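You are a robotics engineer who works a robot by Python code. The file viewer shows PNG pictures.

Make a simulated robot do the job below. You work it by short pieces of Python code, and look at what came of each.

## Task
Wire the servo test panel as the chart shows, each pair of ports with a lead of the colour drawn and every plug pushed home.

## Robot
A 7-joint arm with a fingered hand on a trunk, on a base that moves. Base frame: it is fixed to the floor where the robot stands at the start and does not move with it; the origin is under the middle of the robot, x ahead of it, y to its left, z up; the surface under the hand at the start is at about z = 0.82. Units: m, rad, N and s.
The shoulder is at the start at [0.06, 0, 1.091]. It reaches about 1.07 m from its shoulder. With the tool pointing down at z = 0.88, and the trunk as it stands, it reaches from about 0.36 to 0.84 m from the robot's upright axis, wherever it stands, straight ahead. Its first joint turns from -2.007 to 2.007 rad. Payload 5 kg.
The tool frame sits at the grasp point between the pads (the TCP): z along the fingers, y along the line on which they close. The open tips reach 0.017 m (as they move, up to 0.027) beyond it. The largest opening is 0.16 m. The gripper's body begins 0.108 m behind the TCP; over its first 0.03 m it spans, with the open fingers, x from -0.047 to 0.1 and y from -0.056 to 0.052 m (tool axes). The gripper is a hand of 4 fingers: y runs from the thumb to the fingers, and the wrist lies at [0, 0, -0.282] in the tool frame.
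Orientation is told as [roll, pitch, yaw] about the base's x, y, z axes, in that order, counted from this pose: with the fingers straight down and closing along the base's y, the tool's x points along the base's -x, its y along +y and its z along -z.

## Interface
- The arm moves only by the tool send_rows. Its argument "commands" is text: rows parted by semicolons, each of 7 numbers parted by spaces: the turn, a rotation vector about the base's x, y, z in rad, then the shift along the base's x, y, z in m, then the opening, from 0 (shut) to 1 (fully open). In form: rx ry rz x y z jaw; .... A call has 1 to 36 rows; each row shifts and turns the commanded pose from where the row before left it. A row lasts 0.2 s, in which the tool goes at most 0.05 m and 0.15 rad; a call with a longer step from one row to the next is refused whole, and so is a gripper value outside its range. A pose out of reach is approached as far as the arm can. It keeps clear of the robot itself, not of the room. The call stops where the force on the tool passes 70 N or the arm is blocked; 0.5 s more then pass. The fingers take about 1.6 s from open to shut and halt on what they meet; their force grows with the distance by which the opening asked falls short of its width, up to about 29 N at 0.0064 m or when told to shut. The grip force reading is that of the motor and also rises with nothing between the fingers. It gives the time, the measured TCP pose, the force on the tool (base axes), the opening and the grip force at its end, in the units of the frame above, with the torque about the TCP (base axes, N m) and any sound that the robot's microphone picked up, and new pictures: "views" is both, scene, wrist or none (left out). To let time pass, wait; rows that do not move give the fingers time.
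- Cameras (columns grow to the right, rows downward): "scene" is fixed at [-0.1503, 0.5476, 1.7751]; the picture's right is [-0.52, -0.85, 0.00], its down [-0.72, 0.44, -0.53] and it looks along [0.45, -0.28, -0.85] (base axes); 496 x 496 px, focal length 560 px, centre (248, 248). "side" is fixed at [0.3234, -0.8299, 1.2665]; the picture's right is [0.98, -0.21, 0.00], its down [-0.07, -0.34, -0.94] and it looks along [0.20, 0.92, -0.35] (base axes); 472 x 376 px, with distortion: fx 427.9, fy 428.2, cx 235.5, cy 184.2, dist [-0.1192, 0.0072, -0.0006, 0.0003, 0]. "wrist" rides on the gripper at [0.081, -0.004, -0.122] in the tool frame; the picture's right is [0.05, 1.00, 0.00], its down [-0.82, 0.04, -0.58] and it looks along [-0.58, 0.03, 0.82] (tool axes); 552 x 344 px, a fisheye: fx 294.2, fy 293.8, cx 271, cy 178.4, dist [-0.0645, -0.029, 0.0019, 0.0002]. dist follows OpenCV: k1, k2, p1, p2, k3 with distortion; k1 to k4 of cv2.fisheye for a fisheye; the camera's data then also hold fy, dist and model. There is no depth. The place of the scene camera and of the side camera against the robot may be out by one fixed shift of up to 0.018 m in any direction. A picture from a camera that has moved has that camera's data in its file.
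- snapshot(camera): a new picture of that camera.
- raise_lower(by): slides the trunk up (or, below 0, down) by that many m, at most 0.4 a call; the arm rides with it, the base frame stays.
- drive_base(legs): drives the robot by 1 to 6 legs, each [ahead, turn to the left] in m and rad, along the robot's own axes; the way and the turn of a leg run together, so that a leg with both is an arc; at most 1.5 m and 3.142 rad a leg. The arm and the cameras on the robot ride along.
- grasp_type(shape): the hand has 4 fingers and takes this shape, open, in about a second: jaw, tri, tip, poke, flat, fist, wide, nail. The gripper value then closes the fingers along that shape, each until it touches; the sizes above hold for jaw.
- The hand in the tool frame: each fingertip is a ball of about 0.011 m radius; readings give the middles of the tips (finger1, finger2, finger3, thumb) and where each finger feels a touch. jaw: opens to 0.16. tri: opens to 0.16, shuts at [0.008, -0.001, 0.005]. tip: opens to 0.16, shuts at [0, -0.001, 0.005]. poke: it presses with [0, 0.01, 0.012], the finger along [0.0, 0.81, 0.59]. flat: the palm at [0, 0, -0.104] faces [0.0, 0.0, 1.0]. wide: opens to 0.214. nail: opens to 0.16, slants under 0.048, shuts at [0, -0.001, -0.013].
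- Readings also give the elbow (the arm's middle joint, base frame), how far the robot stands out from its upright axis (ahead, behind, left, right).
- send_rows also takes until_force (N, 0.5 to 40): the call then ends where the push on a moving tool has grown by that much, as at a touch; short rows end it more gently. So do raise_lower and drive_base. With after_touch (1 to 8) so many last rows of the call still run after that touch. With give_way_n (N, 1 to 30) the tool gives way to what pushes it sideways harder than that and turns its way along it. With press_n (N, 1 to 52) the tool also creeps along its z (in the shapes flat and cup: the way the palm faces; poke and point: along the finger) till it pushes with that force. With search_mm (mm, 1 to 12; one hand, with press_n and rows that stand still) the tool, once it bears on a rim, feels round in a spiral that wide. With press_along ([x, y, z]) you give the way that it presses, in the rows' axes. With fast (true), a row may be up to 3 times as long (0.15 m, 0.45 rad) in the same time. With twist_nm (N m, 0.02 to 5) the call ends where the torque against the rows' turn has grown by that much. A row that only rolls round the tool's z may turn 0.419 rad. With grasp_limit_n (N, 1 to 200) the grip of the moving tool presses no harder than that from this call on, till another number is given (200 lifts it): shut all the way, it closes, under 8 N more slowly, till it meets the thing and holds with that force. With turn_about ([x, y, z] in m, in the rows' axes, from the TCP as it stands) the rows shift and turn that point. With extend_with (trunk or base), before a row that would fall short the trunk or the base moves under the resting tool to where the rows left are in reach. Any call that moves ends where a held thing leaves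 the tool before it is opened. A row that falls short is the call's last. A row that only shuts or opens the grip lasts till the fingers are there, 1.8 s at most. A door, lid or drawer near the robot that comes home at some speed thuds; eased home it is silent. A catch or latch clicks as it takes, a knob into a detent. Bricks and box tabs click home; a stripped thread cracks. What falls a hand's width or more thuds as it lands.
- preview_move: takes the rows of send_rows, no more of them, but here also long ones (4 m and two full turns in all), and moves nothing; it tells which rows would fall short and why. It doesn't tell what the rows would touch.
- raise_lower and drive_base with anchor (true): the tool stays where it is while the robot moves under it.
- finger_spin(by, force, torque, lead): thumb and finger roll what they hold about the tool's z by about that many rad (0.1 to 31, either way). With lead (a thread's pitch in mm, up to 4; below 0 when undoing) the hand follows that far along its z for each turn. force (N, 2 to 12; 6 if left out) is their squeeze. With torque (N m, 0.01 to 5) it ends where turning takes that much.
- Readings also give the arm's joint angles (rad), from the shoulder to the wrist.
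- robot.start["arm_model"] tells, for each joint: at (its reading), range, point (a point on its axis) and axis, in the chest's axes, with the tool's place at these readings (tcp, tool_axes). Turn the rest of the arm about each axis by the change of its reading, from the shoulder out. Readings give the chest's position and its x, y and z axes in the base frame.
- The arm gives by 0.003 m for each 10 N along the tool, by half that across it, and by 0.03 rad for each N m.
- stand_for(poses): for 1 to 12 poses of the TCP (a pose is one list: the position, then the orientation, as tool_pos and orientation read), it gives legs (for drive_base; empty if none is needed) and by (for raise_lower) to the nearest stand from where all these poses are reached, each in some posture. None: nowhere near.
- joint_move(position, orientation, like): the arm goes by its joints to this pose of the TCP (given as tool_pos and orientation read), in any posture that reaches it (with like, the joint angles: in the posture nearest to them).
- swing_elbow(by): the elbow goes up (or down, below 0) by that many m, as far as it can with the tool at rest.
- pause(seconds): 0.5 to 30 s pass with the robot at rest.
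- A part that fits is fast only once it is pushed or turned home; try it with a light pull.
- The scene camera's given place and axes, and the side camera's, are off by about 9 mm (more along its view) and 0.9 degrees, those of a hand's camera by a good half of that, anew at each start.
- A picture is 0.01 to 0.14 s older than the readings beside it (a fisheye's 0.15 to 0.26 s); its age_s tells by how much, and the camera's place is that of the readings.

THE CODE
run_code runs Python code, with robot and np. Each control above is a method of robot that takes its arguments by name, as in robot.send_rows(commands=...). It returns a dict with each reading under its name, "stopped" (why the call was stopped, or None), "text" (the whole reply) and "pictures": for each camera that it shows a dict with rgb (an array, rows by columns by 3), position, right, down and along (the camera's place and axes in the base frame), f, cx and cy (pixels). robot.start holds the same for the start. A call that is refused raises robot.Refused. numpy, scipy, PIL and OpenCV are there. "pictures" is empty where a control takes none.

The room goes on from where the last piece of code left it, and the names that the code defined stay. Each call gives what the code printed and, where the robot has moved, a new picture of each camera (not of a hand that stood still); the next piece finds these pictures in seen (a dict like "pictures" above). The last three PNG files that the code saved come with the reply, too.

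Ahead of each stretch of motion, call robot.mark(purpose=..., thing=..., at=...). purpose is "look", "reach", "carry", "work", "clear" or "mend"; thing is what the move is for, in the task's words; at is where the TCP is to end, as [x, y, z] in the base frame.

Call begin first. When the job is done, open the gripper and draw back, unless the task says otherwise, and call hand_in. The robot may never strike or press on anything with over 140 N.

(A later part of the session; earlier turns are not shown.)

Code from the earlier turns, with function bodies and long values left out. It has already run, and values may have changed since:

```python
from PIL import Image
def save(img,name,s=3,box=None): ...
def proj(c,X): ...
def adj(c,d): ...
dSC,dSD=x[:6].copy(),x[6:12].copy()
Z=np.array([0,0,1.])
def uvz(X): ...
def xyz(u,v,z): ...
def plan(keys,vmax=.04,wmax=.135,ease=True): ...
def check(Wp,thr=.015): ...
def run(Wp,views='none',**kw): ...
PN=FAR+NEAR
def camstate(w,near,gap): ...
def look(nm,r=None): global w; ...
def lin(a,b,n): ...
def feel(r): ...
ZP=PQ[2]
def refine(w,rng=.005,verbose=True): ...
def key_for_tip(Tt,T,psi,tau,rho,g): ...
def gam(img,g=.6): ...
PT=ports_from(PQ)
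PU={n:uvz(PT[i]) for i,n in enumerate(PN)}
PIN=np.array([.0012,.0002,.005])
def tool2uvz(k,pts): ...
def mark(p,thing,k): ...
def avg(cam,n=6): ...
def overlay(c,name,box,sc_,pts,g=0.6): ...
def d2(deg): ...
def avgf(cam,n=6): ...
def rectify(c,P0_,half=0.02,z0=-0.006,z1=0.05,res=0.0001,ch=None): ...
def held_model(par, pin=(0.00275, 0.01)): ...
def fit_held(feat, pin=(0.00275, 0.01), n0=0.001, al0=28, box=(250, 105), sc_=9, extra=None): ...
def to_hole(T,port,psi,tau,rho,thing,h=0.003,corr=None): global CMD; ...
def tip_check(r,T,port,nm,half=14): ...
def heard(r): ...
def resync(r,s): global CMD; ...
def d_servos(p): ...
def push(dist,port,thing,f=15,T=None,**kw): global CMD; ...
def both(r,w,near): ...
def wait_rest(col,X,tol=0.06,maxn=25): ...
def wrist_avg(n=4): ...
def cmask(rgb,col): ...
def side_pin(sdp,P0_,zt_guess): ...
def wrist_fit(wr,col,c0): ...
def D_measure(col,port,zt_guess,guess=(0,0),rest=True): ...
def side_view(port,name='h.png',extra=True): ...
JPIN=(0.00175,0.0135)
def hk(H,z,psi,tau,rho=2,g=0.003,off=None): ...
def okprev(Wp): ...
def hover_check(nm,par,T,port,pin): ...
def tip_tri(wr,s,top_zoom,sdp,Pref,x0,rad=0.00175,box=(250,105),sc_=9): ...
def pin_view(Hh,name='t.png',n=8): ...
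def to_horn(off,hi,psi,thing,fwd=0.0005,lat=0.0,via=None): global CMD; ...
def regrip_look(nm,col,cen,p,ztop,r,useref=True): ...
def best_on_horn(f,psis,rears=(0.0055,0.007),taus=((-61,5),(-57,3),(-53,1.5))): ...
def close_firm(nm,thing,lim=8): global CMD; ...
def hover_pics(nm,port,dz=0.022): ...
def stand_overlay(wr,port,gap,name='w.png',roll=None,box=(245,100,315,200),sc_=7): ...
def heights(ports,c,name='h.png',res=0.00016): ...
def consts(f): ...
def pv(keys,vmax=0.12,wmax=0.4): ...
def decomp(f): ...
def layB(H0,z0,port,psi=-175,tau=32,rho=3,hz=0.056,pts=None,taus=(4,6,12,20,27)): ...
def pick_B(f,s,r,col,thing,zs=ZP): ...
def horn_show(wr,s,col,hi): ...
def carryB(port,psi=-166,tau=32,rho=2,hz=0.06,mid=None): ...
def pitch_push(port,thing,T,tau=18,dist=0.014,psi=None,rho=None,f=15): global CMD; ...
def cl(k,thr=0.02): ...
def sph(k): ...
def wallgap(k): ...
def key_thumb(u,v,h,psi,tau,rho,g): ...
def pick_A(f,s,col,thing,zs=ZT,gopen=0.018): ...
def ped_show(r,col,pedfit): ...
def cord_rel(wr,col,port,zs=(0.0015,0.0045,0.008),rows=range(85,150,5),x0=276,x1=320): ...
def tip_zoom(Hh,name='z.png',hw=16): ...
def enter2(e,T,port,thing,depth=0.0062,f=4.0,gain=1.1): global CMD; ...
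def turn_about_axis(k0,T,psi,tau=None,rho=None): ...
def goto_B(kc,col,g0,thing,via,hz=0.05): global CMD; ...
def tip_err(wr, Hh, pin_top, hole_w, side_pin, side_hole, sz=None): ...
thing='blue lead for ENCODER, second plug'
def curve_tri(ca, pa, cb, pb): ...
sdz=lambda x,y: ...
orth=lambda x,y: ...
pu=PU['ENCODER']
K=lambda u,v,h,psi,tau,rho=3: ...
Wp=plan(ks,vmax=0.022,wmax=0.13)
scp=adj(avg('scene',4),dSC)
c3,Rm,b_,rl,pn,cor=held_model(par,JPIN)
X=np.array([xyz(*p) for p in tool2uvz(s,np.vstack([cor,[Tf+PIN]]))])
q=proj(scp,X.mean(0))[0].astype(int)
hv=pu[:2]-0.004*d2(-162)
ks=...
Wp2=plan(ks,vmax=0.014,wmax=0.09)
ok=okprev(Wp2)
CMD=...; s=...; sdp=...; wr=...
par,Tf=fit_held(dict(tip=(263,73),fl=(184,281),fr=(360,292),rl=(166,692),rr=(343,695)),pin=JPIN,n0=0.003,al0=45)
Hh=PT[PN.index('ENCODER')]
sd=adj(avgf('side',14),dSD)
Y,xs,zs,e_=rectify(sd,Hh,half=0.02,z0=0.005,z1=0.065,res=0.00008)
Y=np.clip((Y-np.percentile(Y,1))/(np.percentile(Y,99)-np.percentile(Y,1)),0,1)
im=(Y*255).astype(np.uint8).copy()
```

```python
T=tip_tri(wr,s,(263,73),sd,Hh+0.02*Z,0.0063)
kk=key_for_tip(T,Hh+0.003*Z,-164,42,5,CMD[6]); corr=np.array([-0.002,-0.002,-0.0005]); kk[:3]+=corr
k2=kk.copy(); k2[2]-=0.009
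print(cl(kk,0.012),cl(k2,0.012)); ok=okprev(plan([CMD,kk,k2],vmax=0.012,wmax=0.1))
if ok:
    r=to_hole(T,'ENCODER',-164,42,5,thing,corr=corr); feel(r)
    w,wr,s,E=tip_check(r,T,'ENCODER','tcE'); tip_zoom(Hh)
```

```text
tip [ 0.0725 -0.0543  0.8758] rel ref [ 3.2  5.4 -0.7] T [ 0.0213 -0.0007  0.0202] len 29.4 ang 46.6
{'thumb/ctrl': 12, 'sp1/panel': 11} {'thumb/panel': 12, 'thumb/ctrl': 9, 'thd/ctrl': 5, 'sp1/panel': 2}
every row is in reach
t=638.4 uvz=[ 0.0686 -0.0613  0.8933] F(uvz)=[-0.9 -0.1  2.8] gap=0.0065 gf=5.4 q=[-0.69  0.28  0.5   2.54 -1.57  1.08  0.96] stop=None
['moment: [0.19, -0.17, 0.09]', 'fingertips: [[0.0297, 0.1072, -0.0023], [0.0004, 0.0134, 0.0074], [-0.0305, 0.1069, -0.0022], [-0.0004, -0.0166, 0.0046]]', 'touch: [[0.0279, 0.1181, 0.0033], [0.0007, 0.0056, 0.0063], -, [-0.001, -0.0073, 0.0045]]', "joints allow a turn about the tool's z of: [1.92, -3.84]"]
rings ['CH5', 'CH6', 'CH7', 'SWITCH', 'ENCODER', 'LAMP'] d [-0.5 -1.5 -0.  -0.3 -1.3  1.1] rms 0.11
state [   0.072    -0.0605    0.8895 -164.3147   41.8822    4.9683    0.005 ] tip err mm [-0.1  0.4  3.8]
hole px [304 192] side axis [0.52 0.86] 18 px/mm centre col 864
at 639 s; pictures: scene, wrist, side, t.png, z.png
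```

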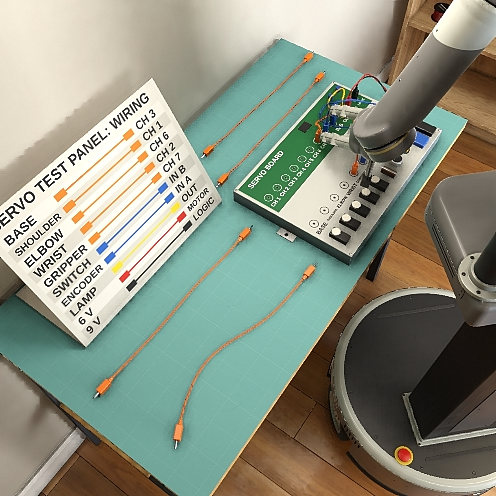

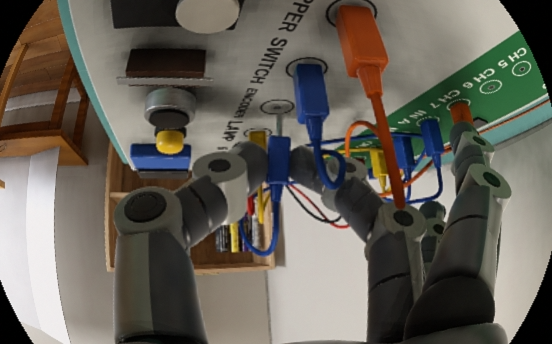

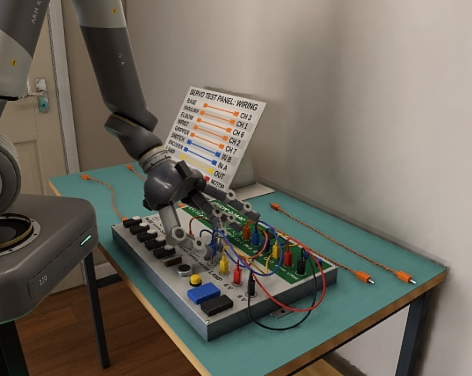

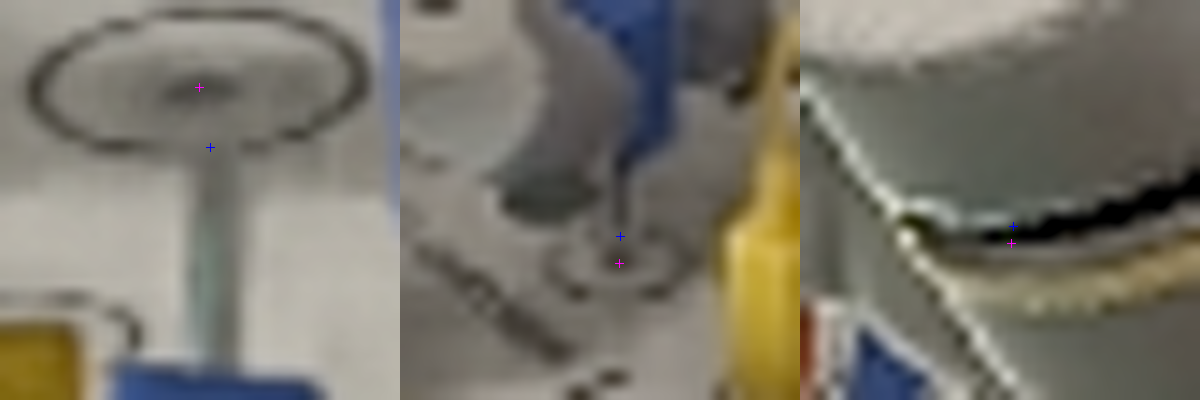

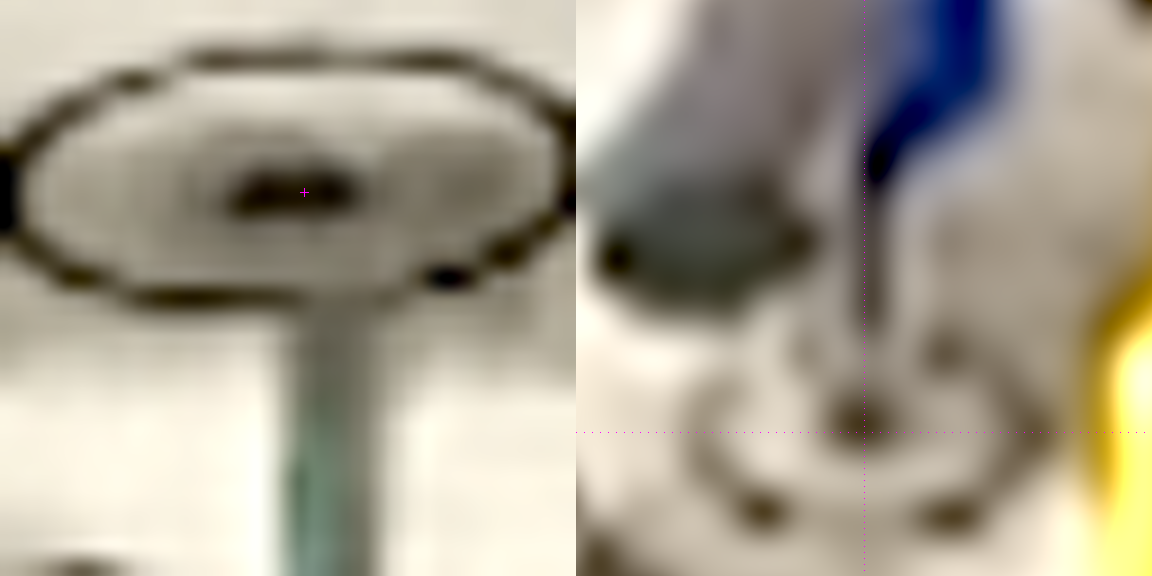

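```python
tipw=xyz(*tool2uvz(CMD,[T+PIN])[0])
for psi,tau in((-160,42),(-158,42),(-156,42),(-158,45),(-156,45),(-159,39)):
    k=key_for_tip(T,tipw,psi,tau,5.5,CMD[6]); k2=k.copy(); k2[2]-=0.010
    sp=tool2uvz(k2,[[0.0297,0.1072,-0.0023],[-0.03,0.107,-0.0022]])
    print(psi,tau,np.round(sp[0]-PU['CH7'],4),np.round(sp[1]-PU['INA'],4)); okprev([CMD,k,k2])
k=CMD.copy(); k[2]-=0.01
for psi in(-150,-145,-140):
    k2=k.copy(); k2[3]=psi; k2[4]=19; k3=k2.copy(); k3[2]=ZP+0.017; print(psi); okprev(list(lin(k,k2,6))+[k3]) if False else okprev([CMD]+list(lin(k,k2,6))+[k3])
print(tool2uvz(s,[[0.0279,0.1181,0.0033]])-PU['CH7'])
```

```text
-160 42 [-0.0142 -0.0243  0.0184] [-0.004  -0.0129  0.0581]
every row is in reach
-158 42 [-0.0174 -0.0264  0.0184] [-0.0076 -0.0135  0.0581]
would fall short: row 1 (row 1: joint 4 at its end (1 is at the shoulder); short by 0.002 m and 0.052 rad; the last pose is in reach with the trunk moved by -0.1 m; with extend_with the robot looks for a place from which the rows are in reach)
-156 42 [-0.0205 -0.0286  0.0184] [-0.0111 -0.0142  0.0581]
would fall short: row 1 (row 1: joint 4 at its end (1 is at the shoulder); short by 0.002 m and 0.087 rad; the last pose is in reach with the trunk moved by -0.15 m; with extend_with the robot looks for a place from which the rows are in reach)
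-158 45 [-0.0182 -0.0266  0.0171] [-0.0102 -0.0147  0.0591]
would fall short: row 1 (row 1: joint 4 at its end (1 is at the shoulder); short by 0.002 m and 0.052 rad; the last pose is in reach with the trunk moved by -0.1 m; with extend_with the robot looks for a place from which the rows are in reach)
-156 45 [-0.0212 -0.0288  0.0171] [-0.0137 -0.0155  0.0591]
would fall short: row 1 (row 1: joint 4 at its end (1 is at the shoulder); short by 0.002 m and 0.087 rad; the last pose is in reach with the trunk moved by 0.1 m; with extend_with the robot looks for a place from which the rows are in reach)
-159 39 [-0.015  -0.0252  0.0196] [-0.0031 -0.0121  0.0569]
would fall short: row 1 (row 1: joint 4 at its end (1 is at the shoulder); short by 0.001 m and 0.052 rad; the last pose is in reach with the trunk moved by -0.1 m; with extend_with the robot looks for a place from which the rows are in reach)
-150
would fall short: row 5 (row 5: joint 4 at its end (1 is at the shoulder); short by 0.002 m and 0.087 rad; the last pose is in reach with the trunk moved by -0.05 m; with extend_with the robot looks for a place from which the rows are in reach)
-145
would fall short: row 3 (row 3: joint 4 at its end (1 is at the shoulder); short by 0.002 m and 0.087 rad; the last pose is in reach with the trunk moved by -0.05 m; with extend_with the robot looks for a place from which the rows are in reach)
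-140
would fall short: row 3, 4, 5, 6 (row 3: joint 4 at its end (1 is at the shoulder); short by 0.002 m and 0.087 rad; the last pose is in reach with the trunk moved by -0.05 m; with extend_with the robot looks for a place from which the rows are in reach)
[[-0.0034 -0.0055  0.0268]]
at 639 s; pictures: scene, wrist, side
```

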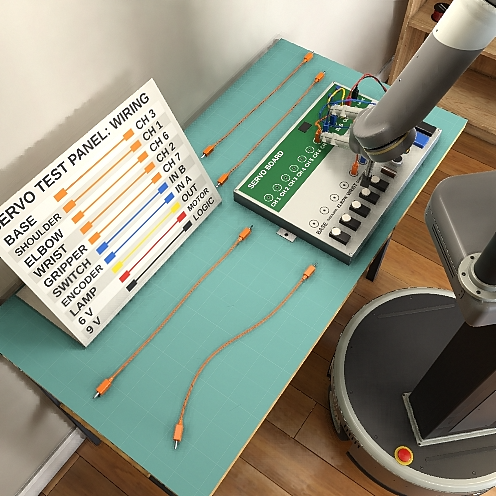

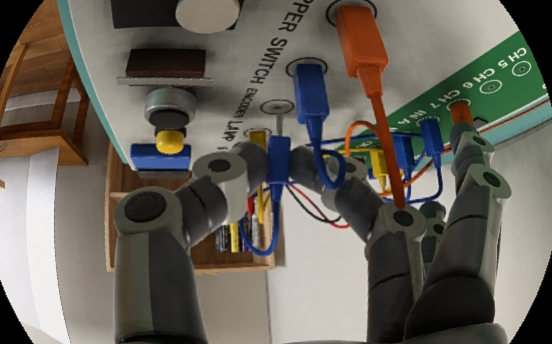

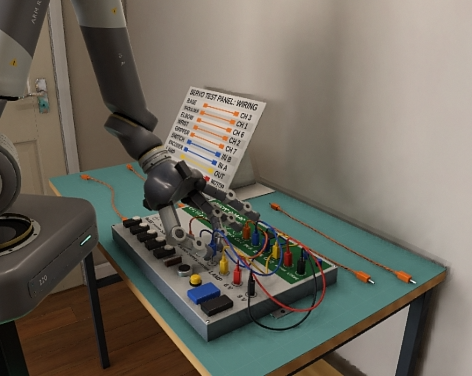

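```python
E=tip_err(wr,Hh,(333,288),(295,192),(870,None),(860,422))
tipw=xyz(*(tool2uvz(CMD,[T+PIN])[0]-np.r_[E[:2],0]))
k=key_for_tip(T,tipw,-160.5,42,5.5,CMD[6]); k2=k.copy(); k2[2]-=0.011
ok=okprev([CMD,k,k2])
k3=k2.copy(); k3[3]=-155; k3[4]=24; k4=k3.copy(); k4[2]=ZP+0.016; okprev([CMD,k]+list(lin(k2,k3,5))+[k4])
if ok:
    mark('carry',thing,k)
    r=run([CMD,k,k,k],views='wrist'); CMD=k.copy(); feel(r)
    w,wr,s,E=tip_check(r,T,'ENCODER','tcE'); tip_zoom(Hh)
```

```text
tip err mm [-0.24  0.79  3.65] res [ 0. -0.  0.]
every row is in reach
would fall short: row 4 (row 4: joint 4 at its end (1 is at the shoulder); short by 0.002 m and 0.07 rad; the last pose is in reach with the trunk moved by -0.05 m; with extend_with the robot looks for a place from which the rows are in reach)
t=639.7 uvz=[ 0.069  -0.0613  0.8935] F(uvz)=[ 0.7  0.3 -0.8] gap=0.0052 gf=1.6 q=[-0.68  0.26  0.5   2.56 -1.6   1.06  0.96] stop=None
['moment: [0.04, -0.01, -0.01]', 'fingertips: [[0.0293, 0.1096, -0.004], [0.0004, 0.0134, 0.0074], [-0.0306, 0.1098, -0.0032], [-0.0004, -0.0166, 0.0046]]', 'touch: [-, [0.0016, 0.0049, 0.0073], -, [-0.0007, -0.0073, 0.0052]]', "joints allow a turn about the tool's z of: [1.92, -3.84]"]
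rings ['CH5', 'CH6', 'CH7', 'SWITCH', 'ENCODER', 'LAMP'] d [-0.  -0.1  1.6  1.  -3.2  0.6] rms 0.10
state [   0.0722   -0.0603    0.8902 -162.2087   41.9308    5.1297    0.005 ] tip err mm [0.  0.5 4.5]
hole px [299 189] side axis [0.52 0.86] 18 px/mm centre col 864
at 640 s; pictures: scene, wrist, side, t.png, z.png
```

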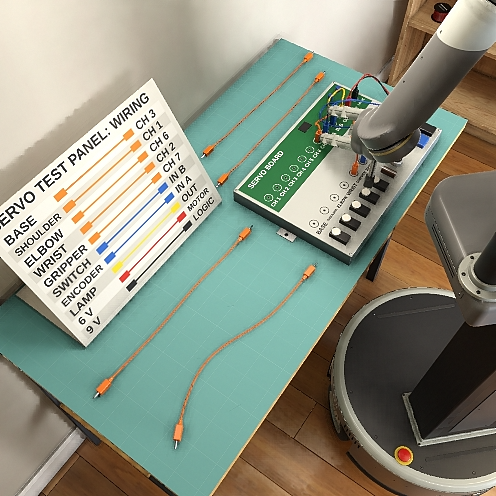

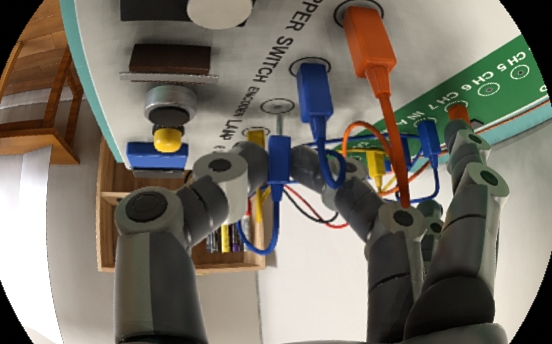

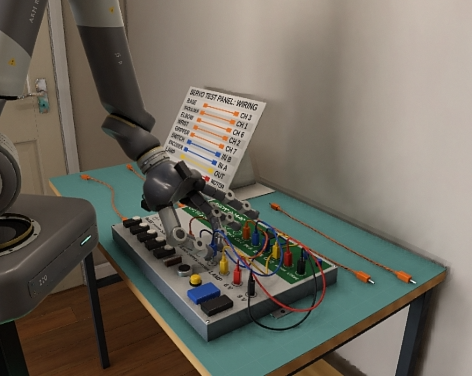

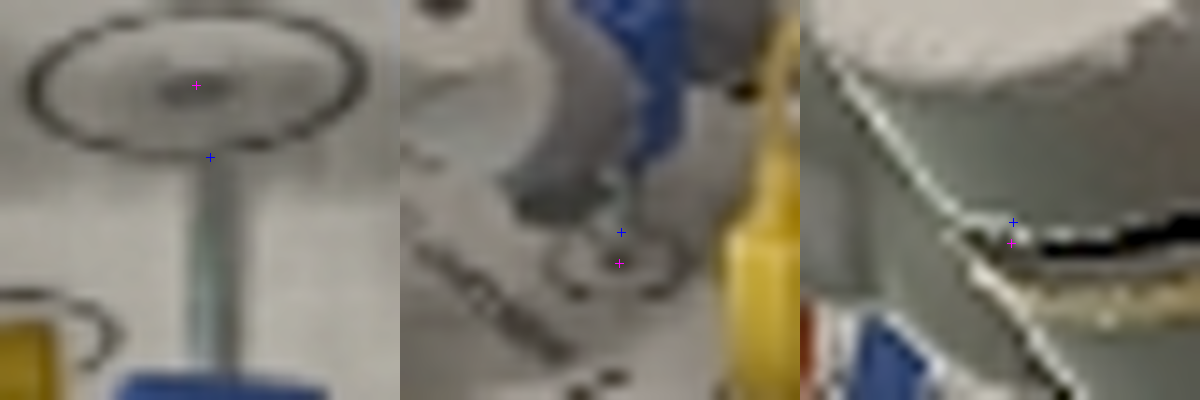

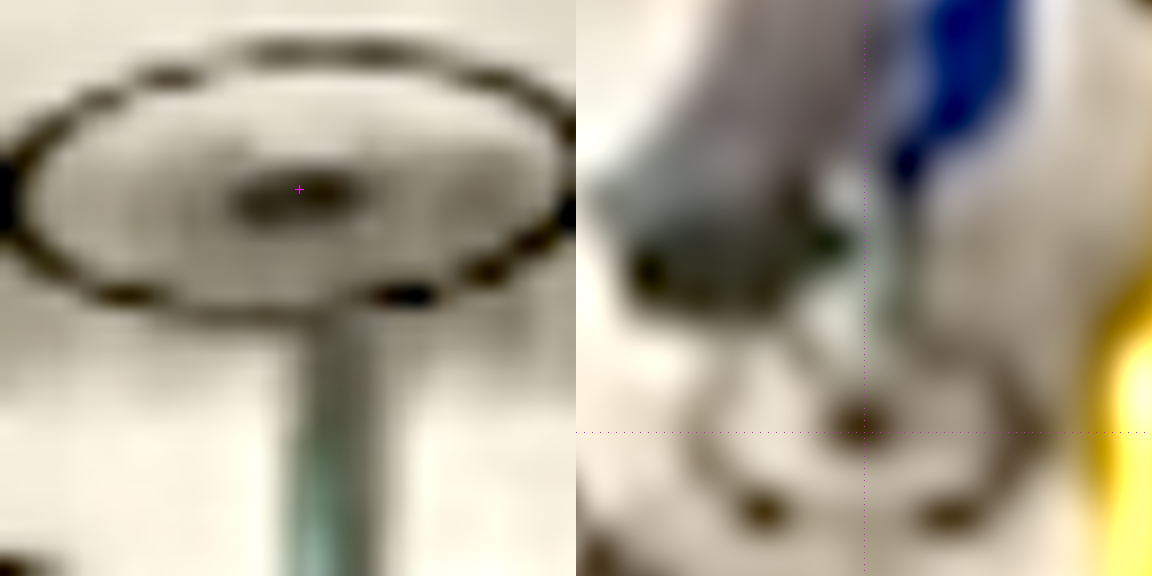

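```python
E=tip_err(wr,Hh,(336,315),(297,196),(888,None),(860,425))
print(CMD, s)
k=CMD.copy(); k[:2]-=1.1*E[:2]; k[3]=-162.3; k[2]-=0.001
mark('carry',thing,k)
r=run([CMD,k,k,k],views='wrist'); CMD=k.copy(); feel(r)
w,wr,s,E=tip_check(r,T,'ENCODER','tcE'); tip_zoom(Hh)
```

```text
tip err mm [0.92 1.26 3.87] res [-0.  0.  0.]
[   0.0704   -0.0637    0.8882 -160.5      42.        5.5       0.005 ] [   0.0722   -0.0603    0.8902 -162.2087   41.9308    5.1297    0.005 ]
t=640.8 uvz=[ 0.0688 -0.0628  0.8928] F(uvz)=[-0.4 -0.4  0.6] gap=0.0051 gf=1.2 q=[-0.69  0.28  0.5   2.55 -1.58  1.08  0.97] stop=None
['moment: [-0.01, 0.0, 0.02]', 'fingertips: [[0.0302, 0.1105, -0.0055], [0.0004, 0.0134, 0.0074], [-0.0304, 0.1116, -0.0042], [-0.0004, -0.0166, 0.0046]]', 'touch: [-, [0.0008, 0.0053, 0.0069], -, [-0.0008, -0.0068, 0.0052]]', "joints allow a turn about the tool's z of: [1.92, -3.84]"]
rings ['CH5', 'CH6', 'SWITCH', 'ENCODER'] d [-1.5  0.6  0.8  1.8 -1.8  0.6] rms 0.05
state [   0.0709   -0.0611    0.8885 -164.0254   41.9014    5.1426    0.005 ] tip err mm [-1.2 -0.2  2.8]
hole px [292 183] side axis [0.52 0.86] 18 px/mm centre col 864
at 641 s; pictures: scene, wrist, side, t.png, z.png
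```

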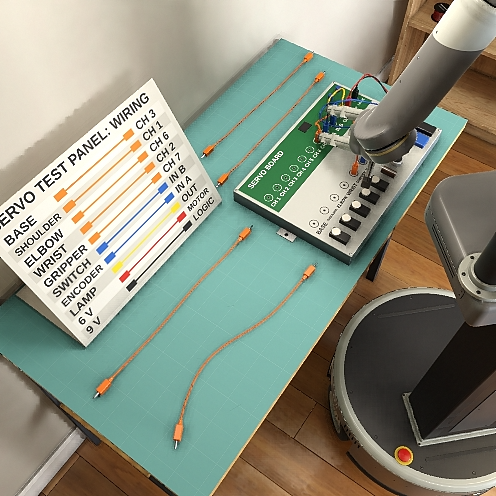

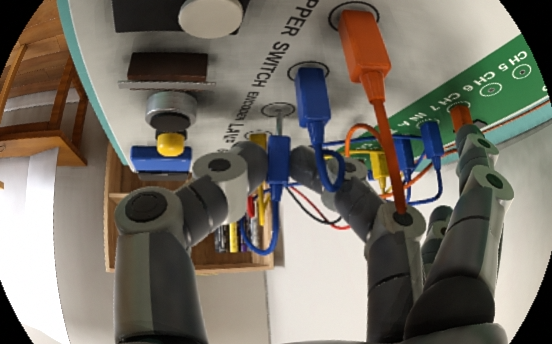

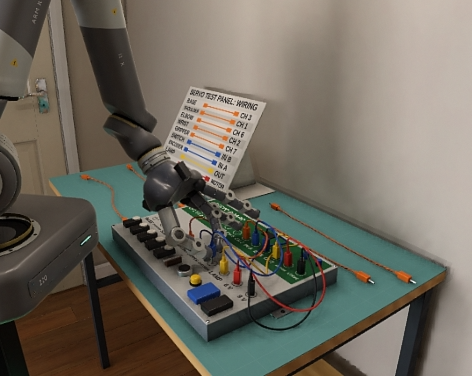

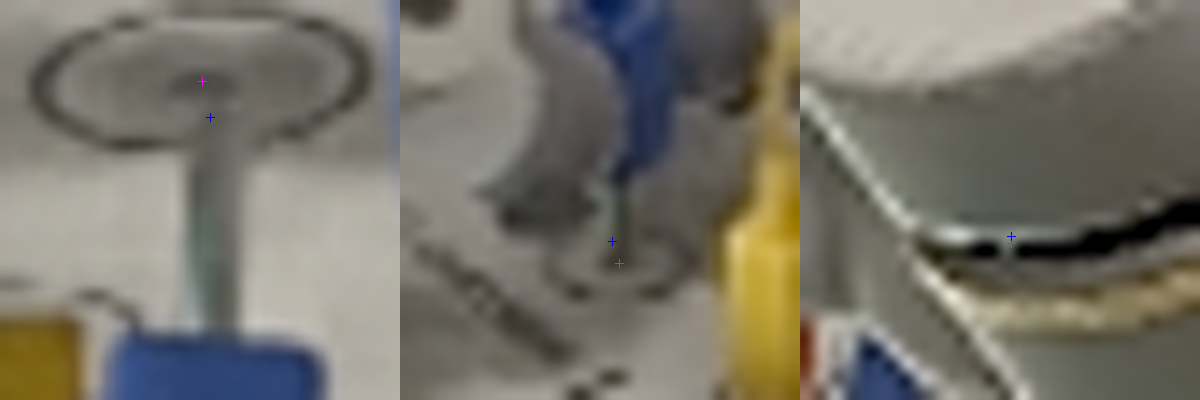

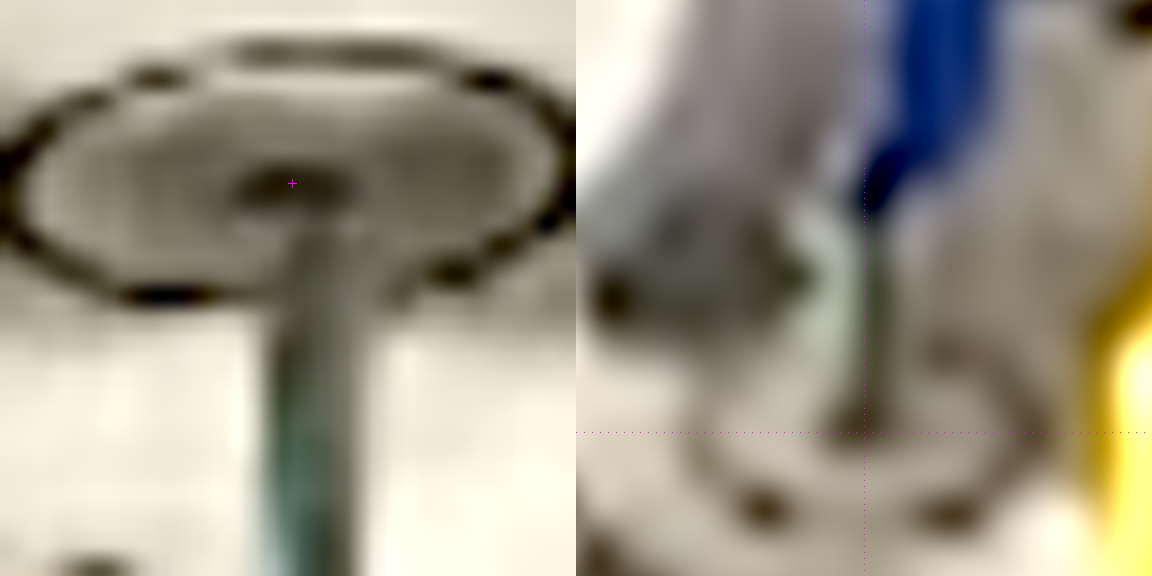

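```python
CMD[3]-=1.5
E=tip_err(wr,Hh,(316,235),(293,190),(864,None),(860,425))
print(tool2uvz(s,[[0.0302,0.1105,-0.0055]])-PU['CH7'])
k=CMD.copy(); k[:2]-=1.1*E[:2]; k[3]+=1.2; k2=k.copy(); k2[2]-=E[2]+0.0062
Wp=[CMD.copy(),k,k,k]+list(lin(k,k2,7))[1:]
ok=okprev(Wp)
if ok:
    mark('work',thing,k2)
    r=run(Wp,until_force=4.5); CMD=k2.copy()
    w=look('inE'); wr,ob=refine(w); s=camstate(wr,CMD[3],CMD[6]); print(s,CMD, 'tip',(tool2uvz(s,[T+PIN])[0]-uvz(Hh))*1000)
    if r['stopped']: resync(r,s)
    feel(r); overlay(wr,'w.png',(235,80,335,190),7,[Hh],0.6); tip_zoom(Hh)
```

```text
tip err mm [-0.25  0.41  1.89] res [-0. -0.  0.]
[[-0.0102 -0.0162  0.0304]]
every row is in reach
t=643.5 uvz=[ 0.0679 -0.0631  0.8853] F(uvz)=[0.  0.1 1.6] gap=0.0051 gf=2.0 q=[-0.7   0.3   0.49  2.56 -1.61  1.07  1.  ] stop=stopped in row 10: the force on the tool changed by as much as was asked; the commanded pose now lies on the row's line, as far along as the tool got
rings ['CH5', 'CH6', 'GRIPPER', 'SWITCH', 'ENCODER'] d [-2.3  0.3  1.1  1.8 -2.9  0.8] rms 0.08
[   0.0711   -0.0616    0.8821 -163.065    41.9209    5.1881    0.005 ] [   0.0697   -0.0656    0.8791 -162.6      42.        5.5       0.005 ] tip [-0.9762 -0.7491 -3.6217]
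['moment: [-0.01, -0.02, 0.01]', 'fingertips: [[0.0303, 0.1149, -0.0069], [0.0004, 0.0134, 0.0074], [-0.0302, 0.1148, -0.0071], [-0.0004, -0.0166, 0.0046]]', 'touch: [-, [0.0002, 0.0053, 0.0074], -, [-0.0007, -0.007, 0.0055]]', "joints allow a turn about the tool's z of: [1.92, -4.014]"]
hole px [289 185] side axis [0.52 0.86] 18 px/mm centre col 864
at 644 s; pictures: scene, wrist, side, w.png, z.png
```

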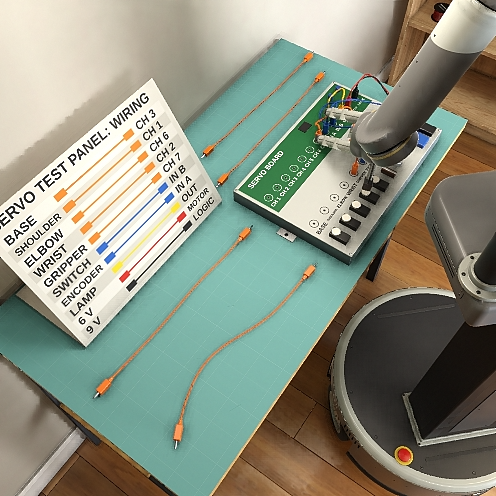

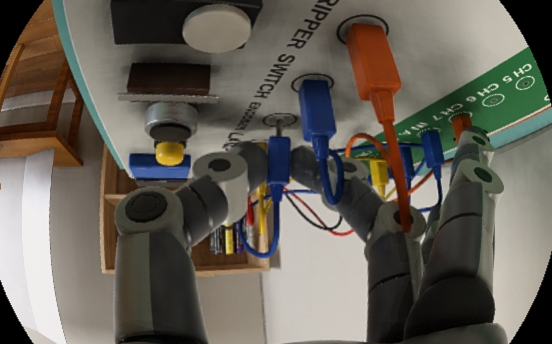

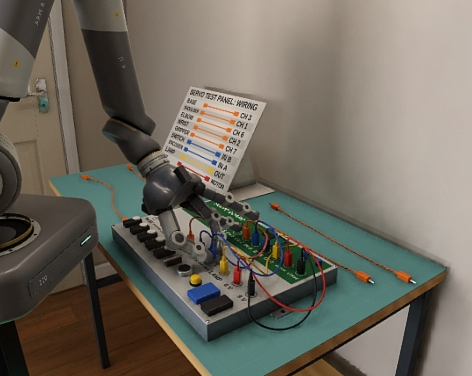

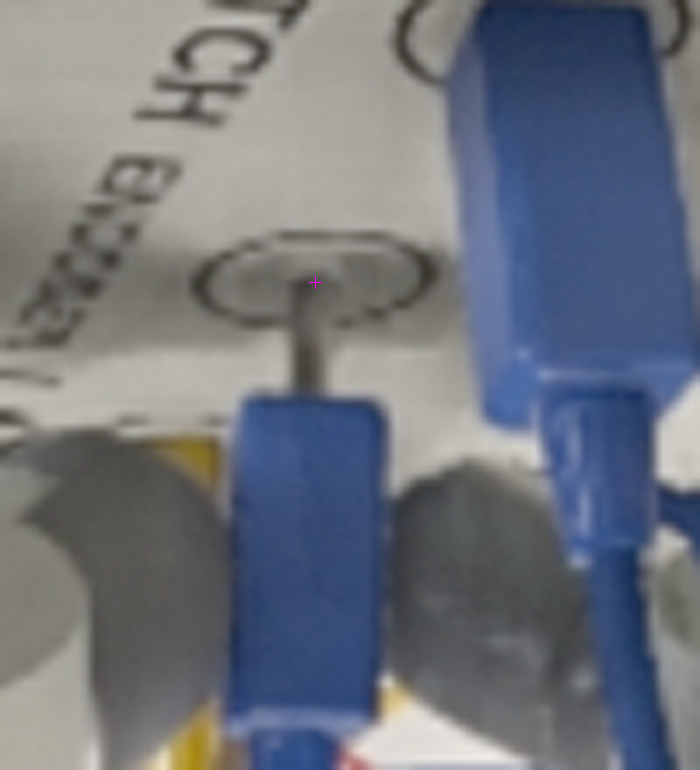

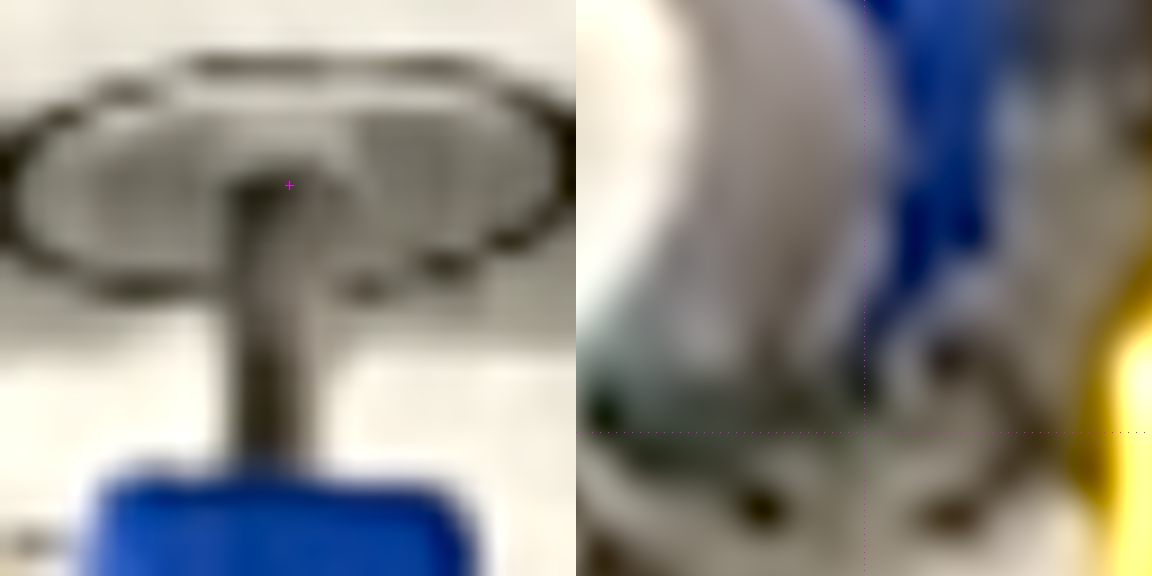

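```python
print(CMD)
best=None
for psi in(-157,-159,-161):
    k=CMD.copy(); k[3]=psi; k[4]=26; k[2]-=0.0012; k[0]+=0.0005; k[1]+=0.0005
    k4=k.copy(); k4[2]-=0.011
    if okprev(list(lin(CMD,k,4))+[k4]): best=k; break
print(best, cl(k4,0.01))
if best is not None:
    kc_=best.copy(); kc_[6]=0.0015
    mark('work',thing,best)
    r=run(list(lin(CMD,best,4))+[best,kc_,kc_],views='wrist',grasp_limit_n=14); CMD=kc_.copy(); feel(r)
    w=look('pE',r); wr,ob=refine(w); s=camstate(wr,CMD[3],CMD[6]); print(s,CMD)
    stand_overlay(wr,'ENCODER',0.009,'t.png'); overlay(wr,'w.png',(235,80,335,190),7,[Hh],0.6)
```

```text
[   0.0697   -0.0656    0.88   -162.6      42.        5.5       0.005 ]
would fall short: row 3 (row 3: joint 4 at its end (1 is at the shoulder); short by 0.003 m and 0.07 rad; the last pose is in reach with the trunk moved by -0.05 m; with extend_with the robot looks for a place from which the rows are in reach)
would fall short: row 2 (row 2: joint 4 at its end (1 is at the shoulder); short by 0.002 m and 0.07 rad; the last pose is in reach with the trunk moved by -0.05 m; with extend_with the robot looks for a place from which the rows are in reach)
every row is in reach
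[   0.0702   -0.0651    0.8788 -161.       26.        5.5       0.005 ] {'fing/panel': 3, 'thumb/panel': 0, 'thumb/ctrl': 7, 'thd/ctrl': -3, 'sp1/panel': -2, 'sp3/INA': 6}
t=645.8 uvz=[ 0.072  -0.062   0.8856] F(uvz)=[0.3 1.2 1.6] gap=0.0047 gf=13.8 q=[-0.46  0.13  0.49  2.57 -1.26  0.65  0.66] stop=None
['moment: [0.13, -0.29, -0.07]', 'fingertips: [[0.03, 0.0984, 0.0026], [0.0005, 0.0134, 0.0065], [-0.0307, 0.1073, -0.0019], [-0.0001, -0.0167, 0.0036]]', 'touch: [-, [-0.0002, 0.006, 0.007], -, [-0.0005, -0.0064, 0.0032]]', "joints allow a turn about the tool's z of: [2.269, -3.665]"]
rings ['CH5', 'CH6', 'SWITCH', 'ENCODER'] d [-0.3 -0.5  1.1  1.7 -0.8  0.1] rms 0.07
[   0.0725   -0.061     0.8814 -161.4027   26.1037    5.5233    0.0015] [   0.0702   -0.0651    0.8788 -161.       26.        5.5       0.0015]
at 646 s; pictures: scene, wrist, side, t.png, w.png
```

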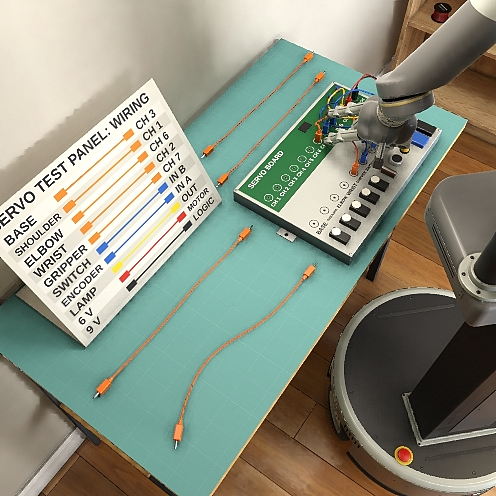

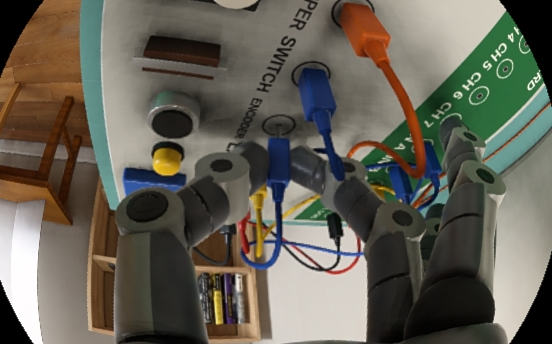

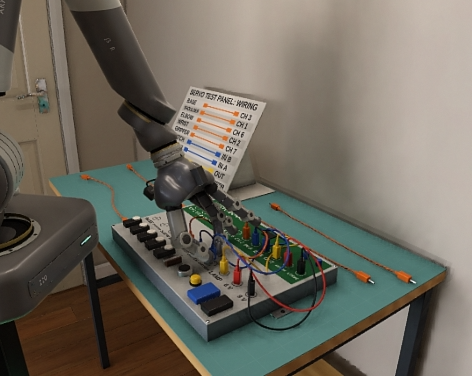

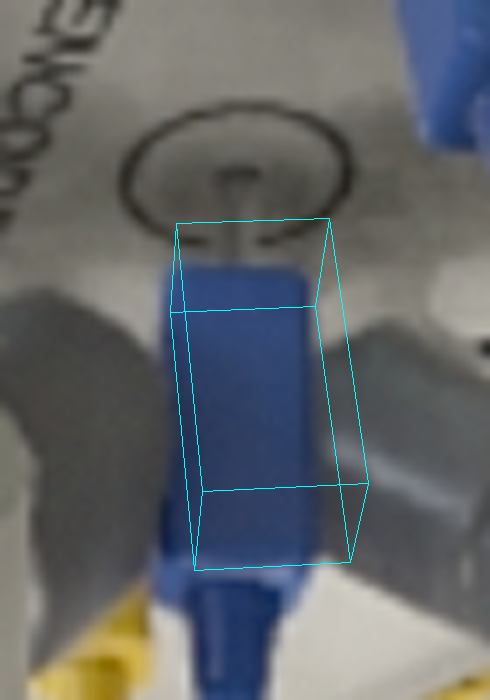

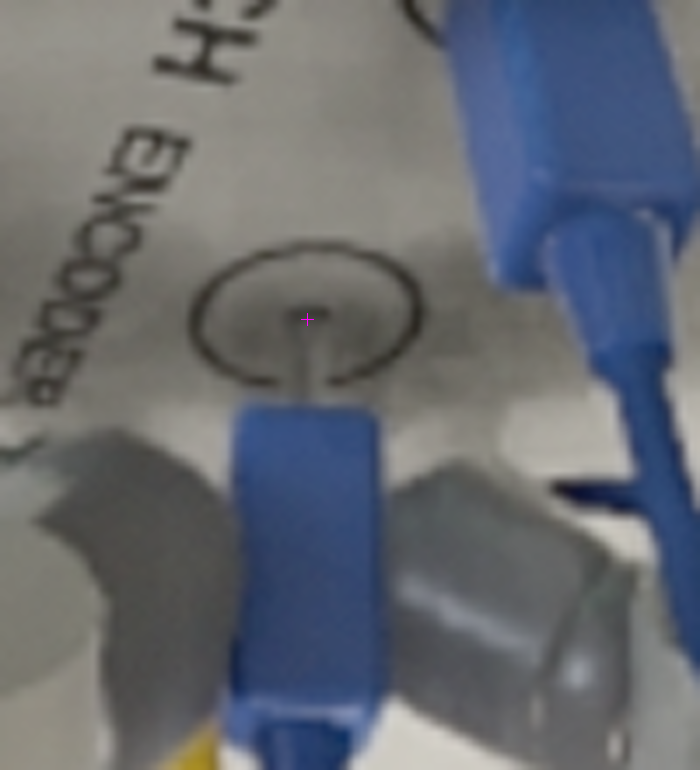

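```python
best=None
for psi,tau in((-161,20),(-162,20),(-163,20),(-162,23),(-163,26)):
    k=CMD.copy(); k[3]=psi; k[4]=tau; k[5]=4.5; k[2]-=0.0012; k[0]-=0.0027; k[1]+=0.0006
    k4=k.copy(); k4[2]-=0.011
    if okprev(list(lin(CMD,k,3))+[k4]): best=k; break
ka=k4.copy(); ka[:3]+=s[:3]-CMD[:3]; print(best, ka, cl(ka,0.01))
```

```text
every row is in reach
[   0.0675   -0.0645    0.8776 -161.       20.        4.5       0.0015] [   0.0698   -0.0604    0.8692 -161.       20.        4.5       0.0015] {'fing/panel': 4, 'thumb/panel': 2, 'thd/ctrl': 1, 'sp1/panel': 1, 'sp3/INB': 9, 'sp3/INA': 1}
at 646 s; pictures: scene, wrist, side
```

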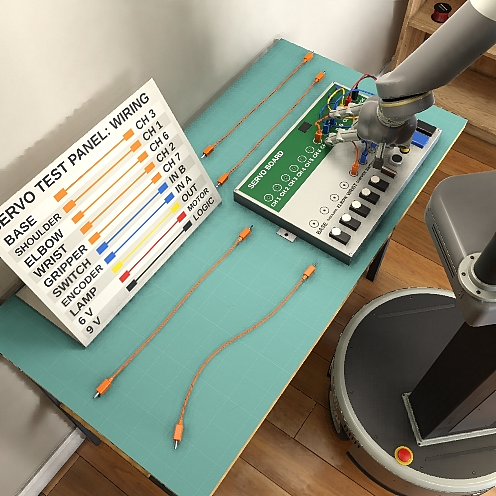

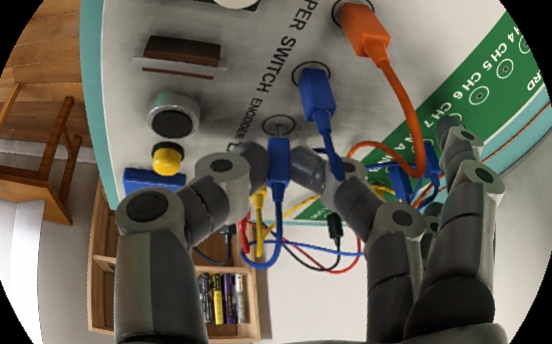

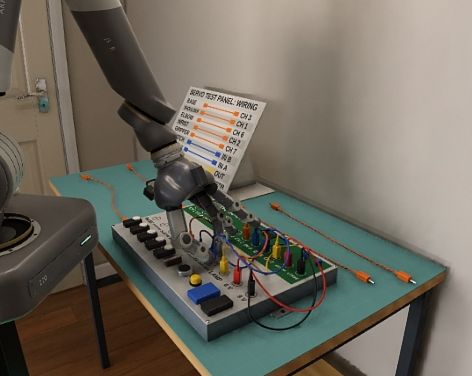

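```python
k=best.copy(); k[2]=CMD[2]-0.002; k2=k.copy(); k2[2]=CMD[2]-0.0056
mark('work',thing,k2)
r=run(list(lin(CMD,k,3))+list(lin(k,k2,3))[1:]+[k2],until_force=12,views='wrist'); CMD=k2.copy(); feel(r)
w=look('pE',r); wr,ob=refine(w); s=camstate(wr,CMD[3],CMD[6])
if r['stopped']: resync(r,s)
print(s,CMD,heard(r),'pinch h',(s[2]-ZP)*1000)
stand_overlay(wr,'ENCODER',0.0065,'t.png')
```

```text
t=647.6 uvz=[ 0.0707 -0.0608  0.882 ] F(uvz)=[3.3 0.8 6.7] gap=0.0048 gf=14.1 q=[-0.38  0.12  0.49  2.54 -1.04  0.57  0.42] stop=None
['moment: [0.19, -0.55, -0.12]', 'fingertips: [[0.0297, 0.0951, 0.004], [0.0005, 0.0134, 0.0065], [-0.0306, 0.1061, 0.0003], [-0.0001, -0.0167, 0.0036]]', 'touch: [-, [-0.0002, 0.0063, 0.0063], -, [0.0005, -0.005, 0.0043]]', "joints allow a turn about the tool's z of: [2.618, -3.491]"]
rings ['CH4', 'CH5', 'CH6', 'ENCODER'] d [-0.4  0.2  1.4  0.6 -0.5  0.3] rms 0.12
[   0.0705   -0.0601    0.878  -161.4705   20.1981    4.8142    0.0015] [   0.0675   -0.0645    0.8732 -161.       20.        4.5       0.0015] [] pinch h 21.486436835782996
at 648 s; pictures: scene, wrist, side, t.png
```

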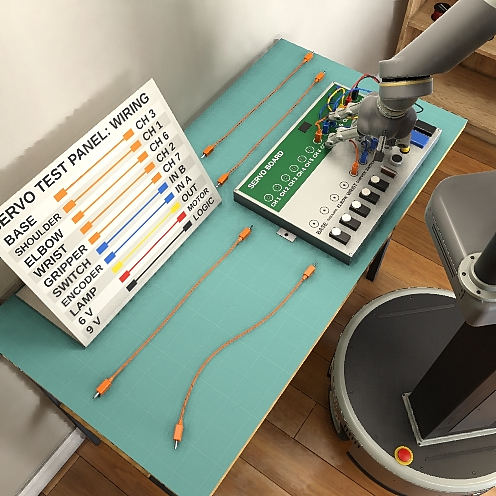

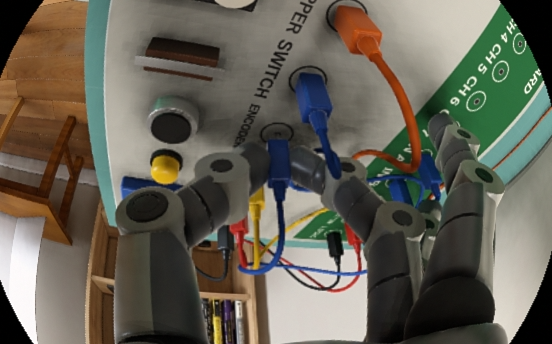

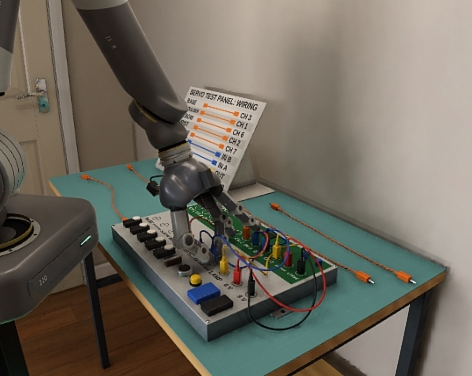

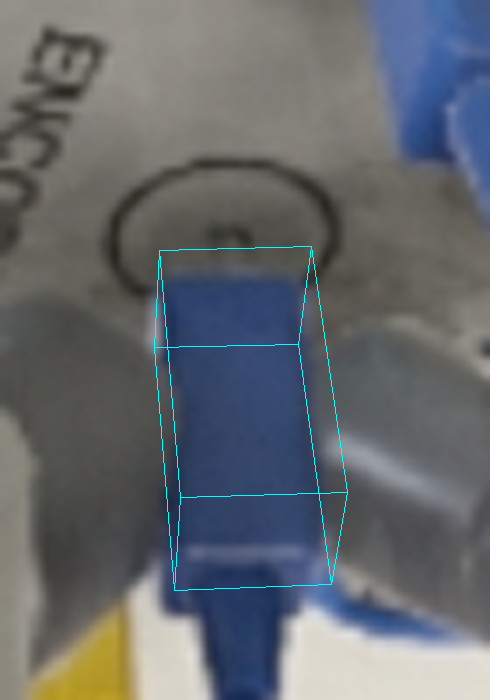

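```python
print(tool2uvz(s,[[-0.0306,0.1061,0.0003]])-PU['INA'], tool2uvz(s,[[0.0297,0.0951,0.004]])-PU['CH7'])
k0=CMD.copy(); k0[2]+=0.0015; k0[0]+=0.001; k1=k0.copy(); k1[6]=0.0145
k2=k1.copy(); k2[2]=ZP+0.0255; k2[0]+=0.0015; k2[1]+=0.0004
print(okprev([CMD,k0,k1,k2]))
mark('reach',thing,k2)
r=run([CMD,k0,k1,k2,k2,k2],views='wrist'); CMD=k2.copy(); feel(r)
w=look('rE',r); wr,ob=refine(w); s=camstate(wr,CMD[3],CMD[6]); print(s,CMD,'pinch h',(s[2]-ZP)*1000)
stand_overlay(wr,'ENCODER',0.009,'t.png')
sd=adj(avgf('side',10),dSD)
Y,xs,zs,e_=rectify(sd,Hh,half=0.025,z0=-0.008,z1=0.055,res=0.00008)
Y=np.clip((Y-np.percentile(Y,1))/(np.percentile(Y,99)-np.percentile(Y,1)),0,1)**0.7
im=(Y*255).astype(np.uint8).copy(); im[::6,len(xs)//2]=(255,0,255)
for zz in np.arange(0.0,0.052,0.01): im[np.argmin(abs(zs-zz)),::8]=(255,0,255)
Image.fromarray(im).save('d.png')
```

```text
[[ 0.0082 -0.0061  0.0457]] [[-0.0085 -0.0322  0.0206]]
every row is in reach
True
t=649.1 uvz=[ 0.0706 -0.0619  0.8863] F(uvz)=[0.9 0.3 0. ] gap=0.0151 gf=0.0 q=[-0.36  0.11  0.5   2.52 -0.98  0.59  0.32] stop=None
['moment: [-0.01, -0.01, -0.02]', 'fingertips: [[0.03, 0.1249, -0.015], [-0.0004, 0.0187, 0.0059], [-0.0299, 0.125, -0.015], [-0.0002, -0.0196, 0.0042]]', "joints allow a turn about the tool's z of: [2.618, -3.316]"]
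rings ['CH4', 'CH5', 'CH6', 'CH7', 'SWITCH', 'ENCODER'] d [-0.8  0.1  1.5  0.8 -1.2  0. ] rms 0.09
[   0.0718   -0.0597    0.8841 -161.2923   19.773     4.0039    0.0145] [   0.07     -0.0641    0.882  -161.       20.        4.5       0.0145] pinch h 27.591116455004894
at 649 s; pictures: scene, wrist, side, t.png, d.png
```

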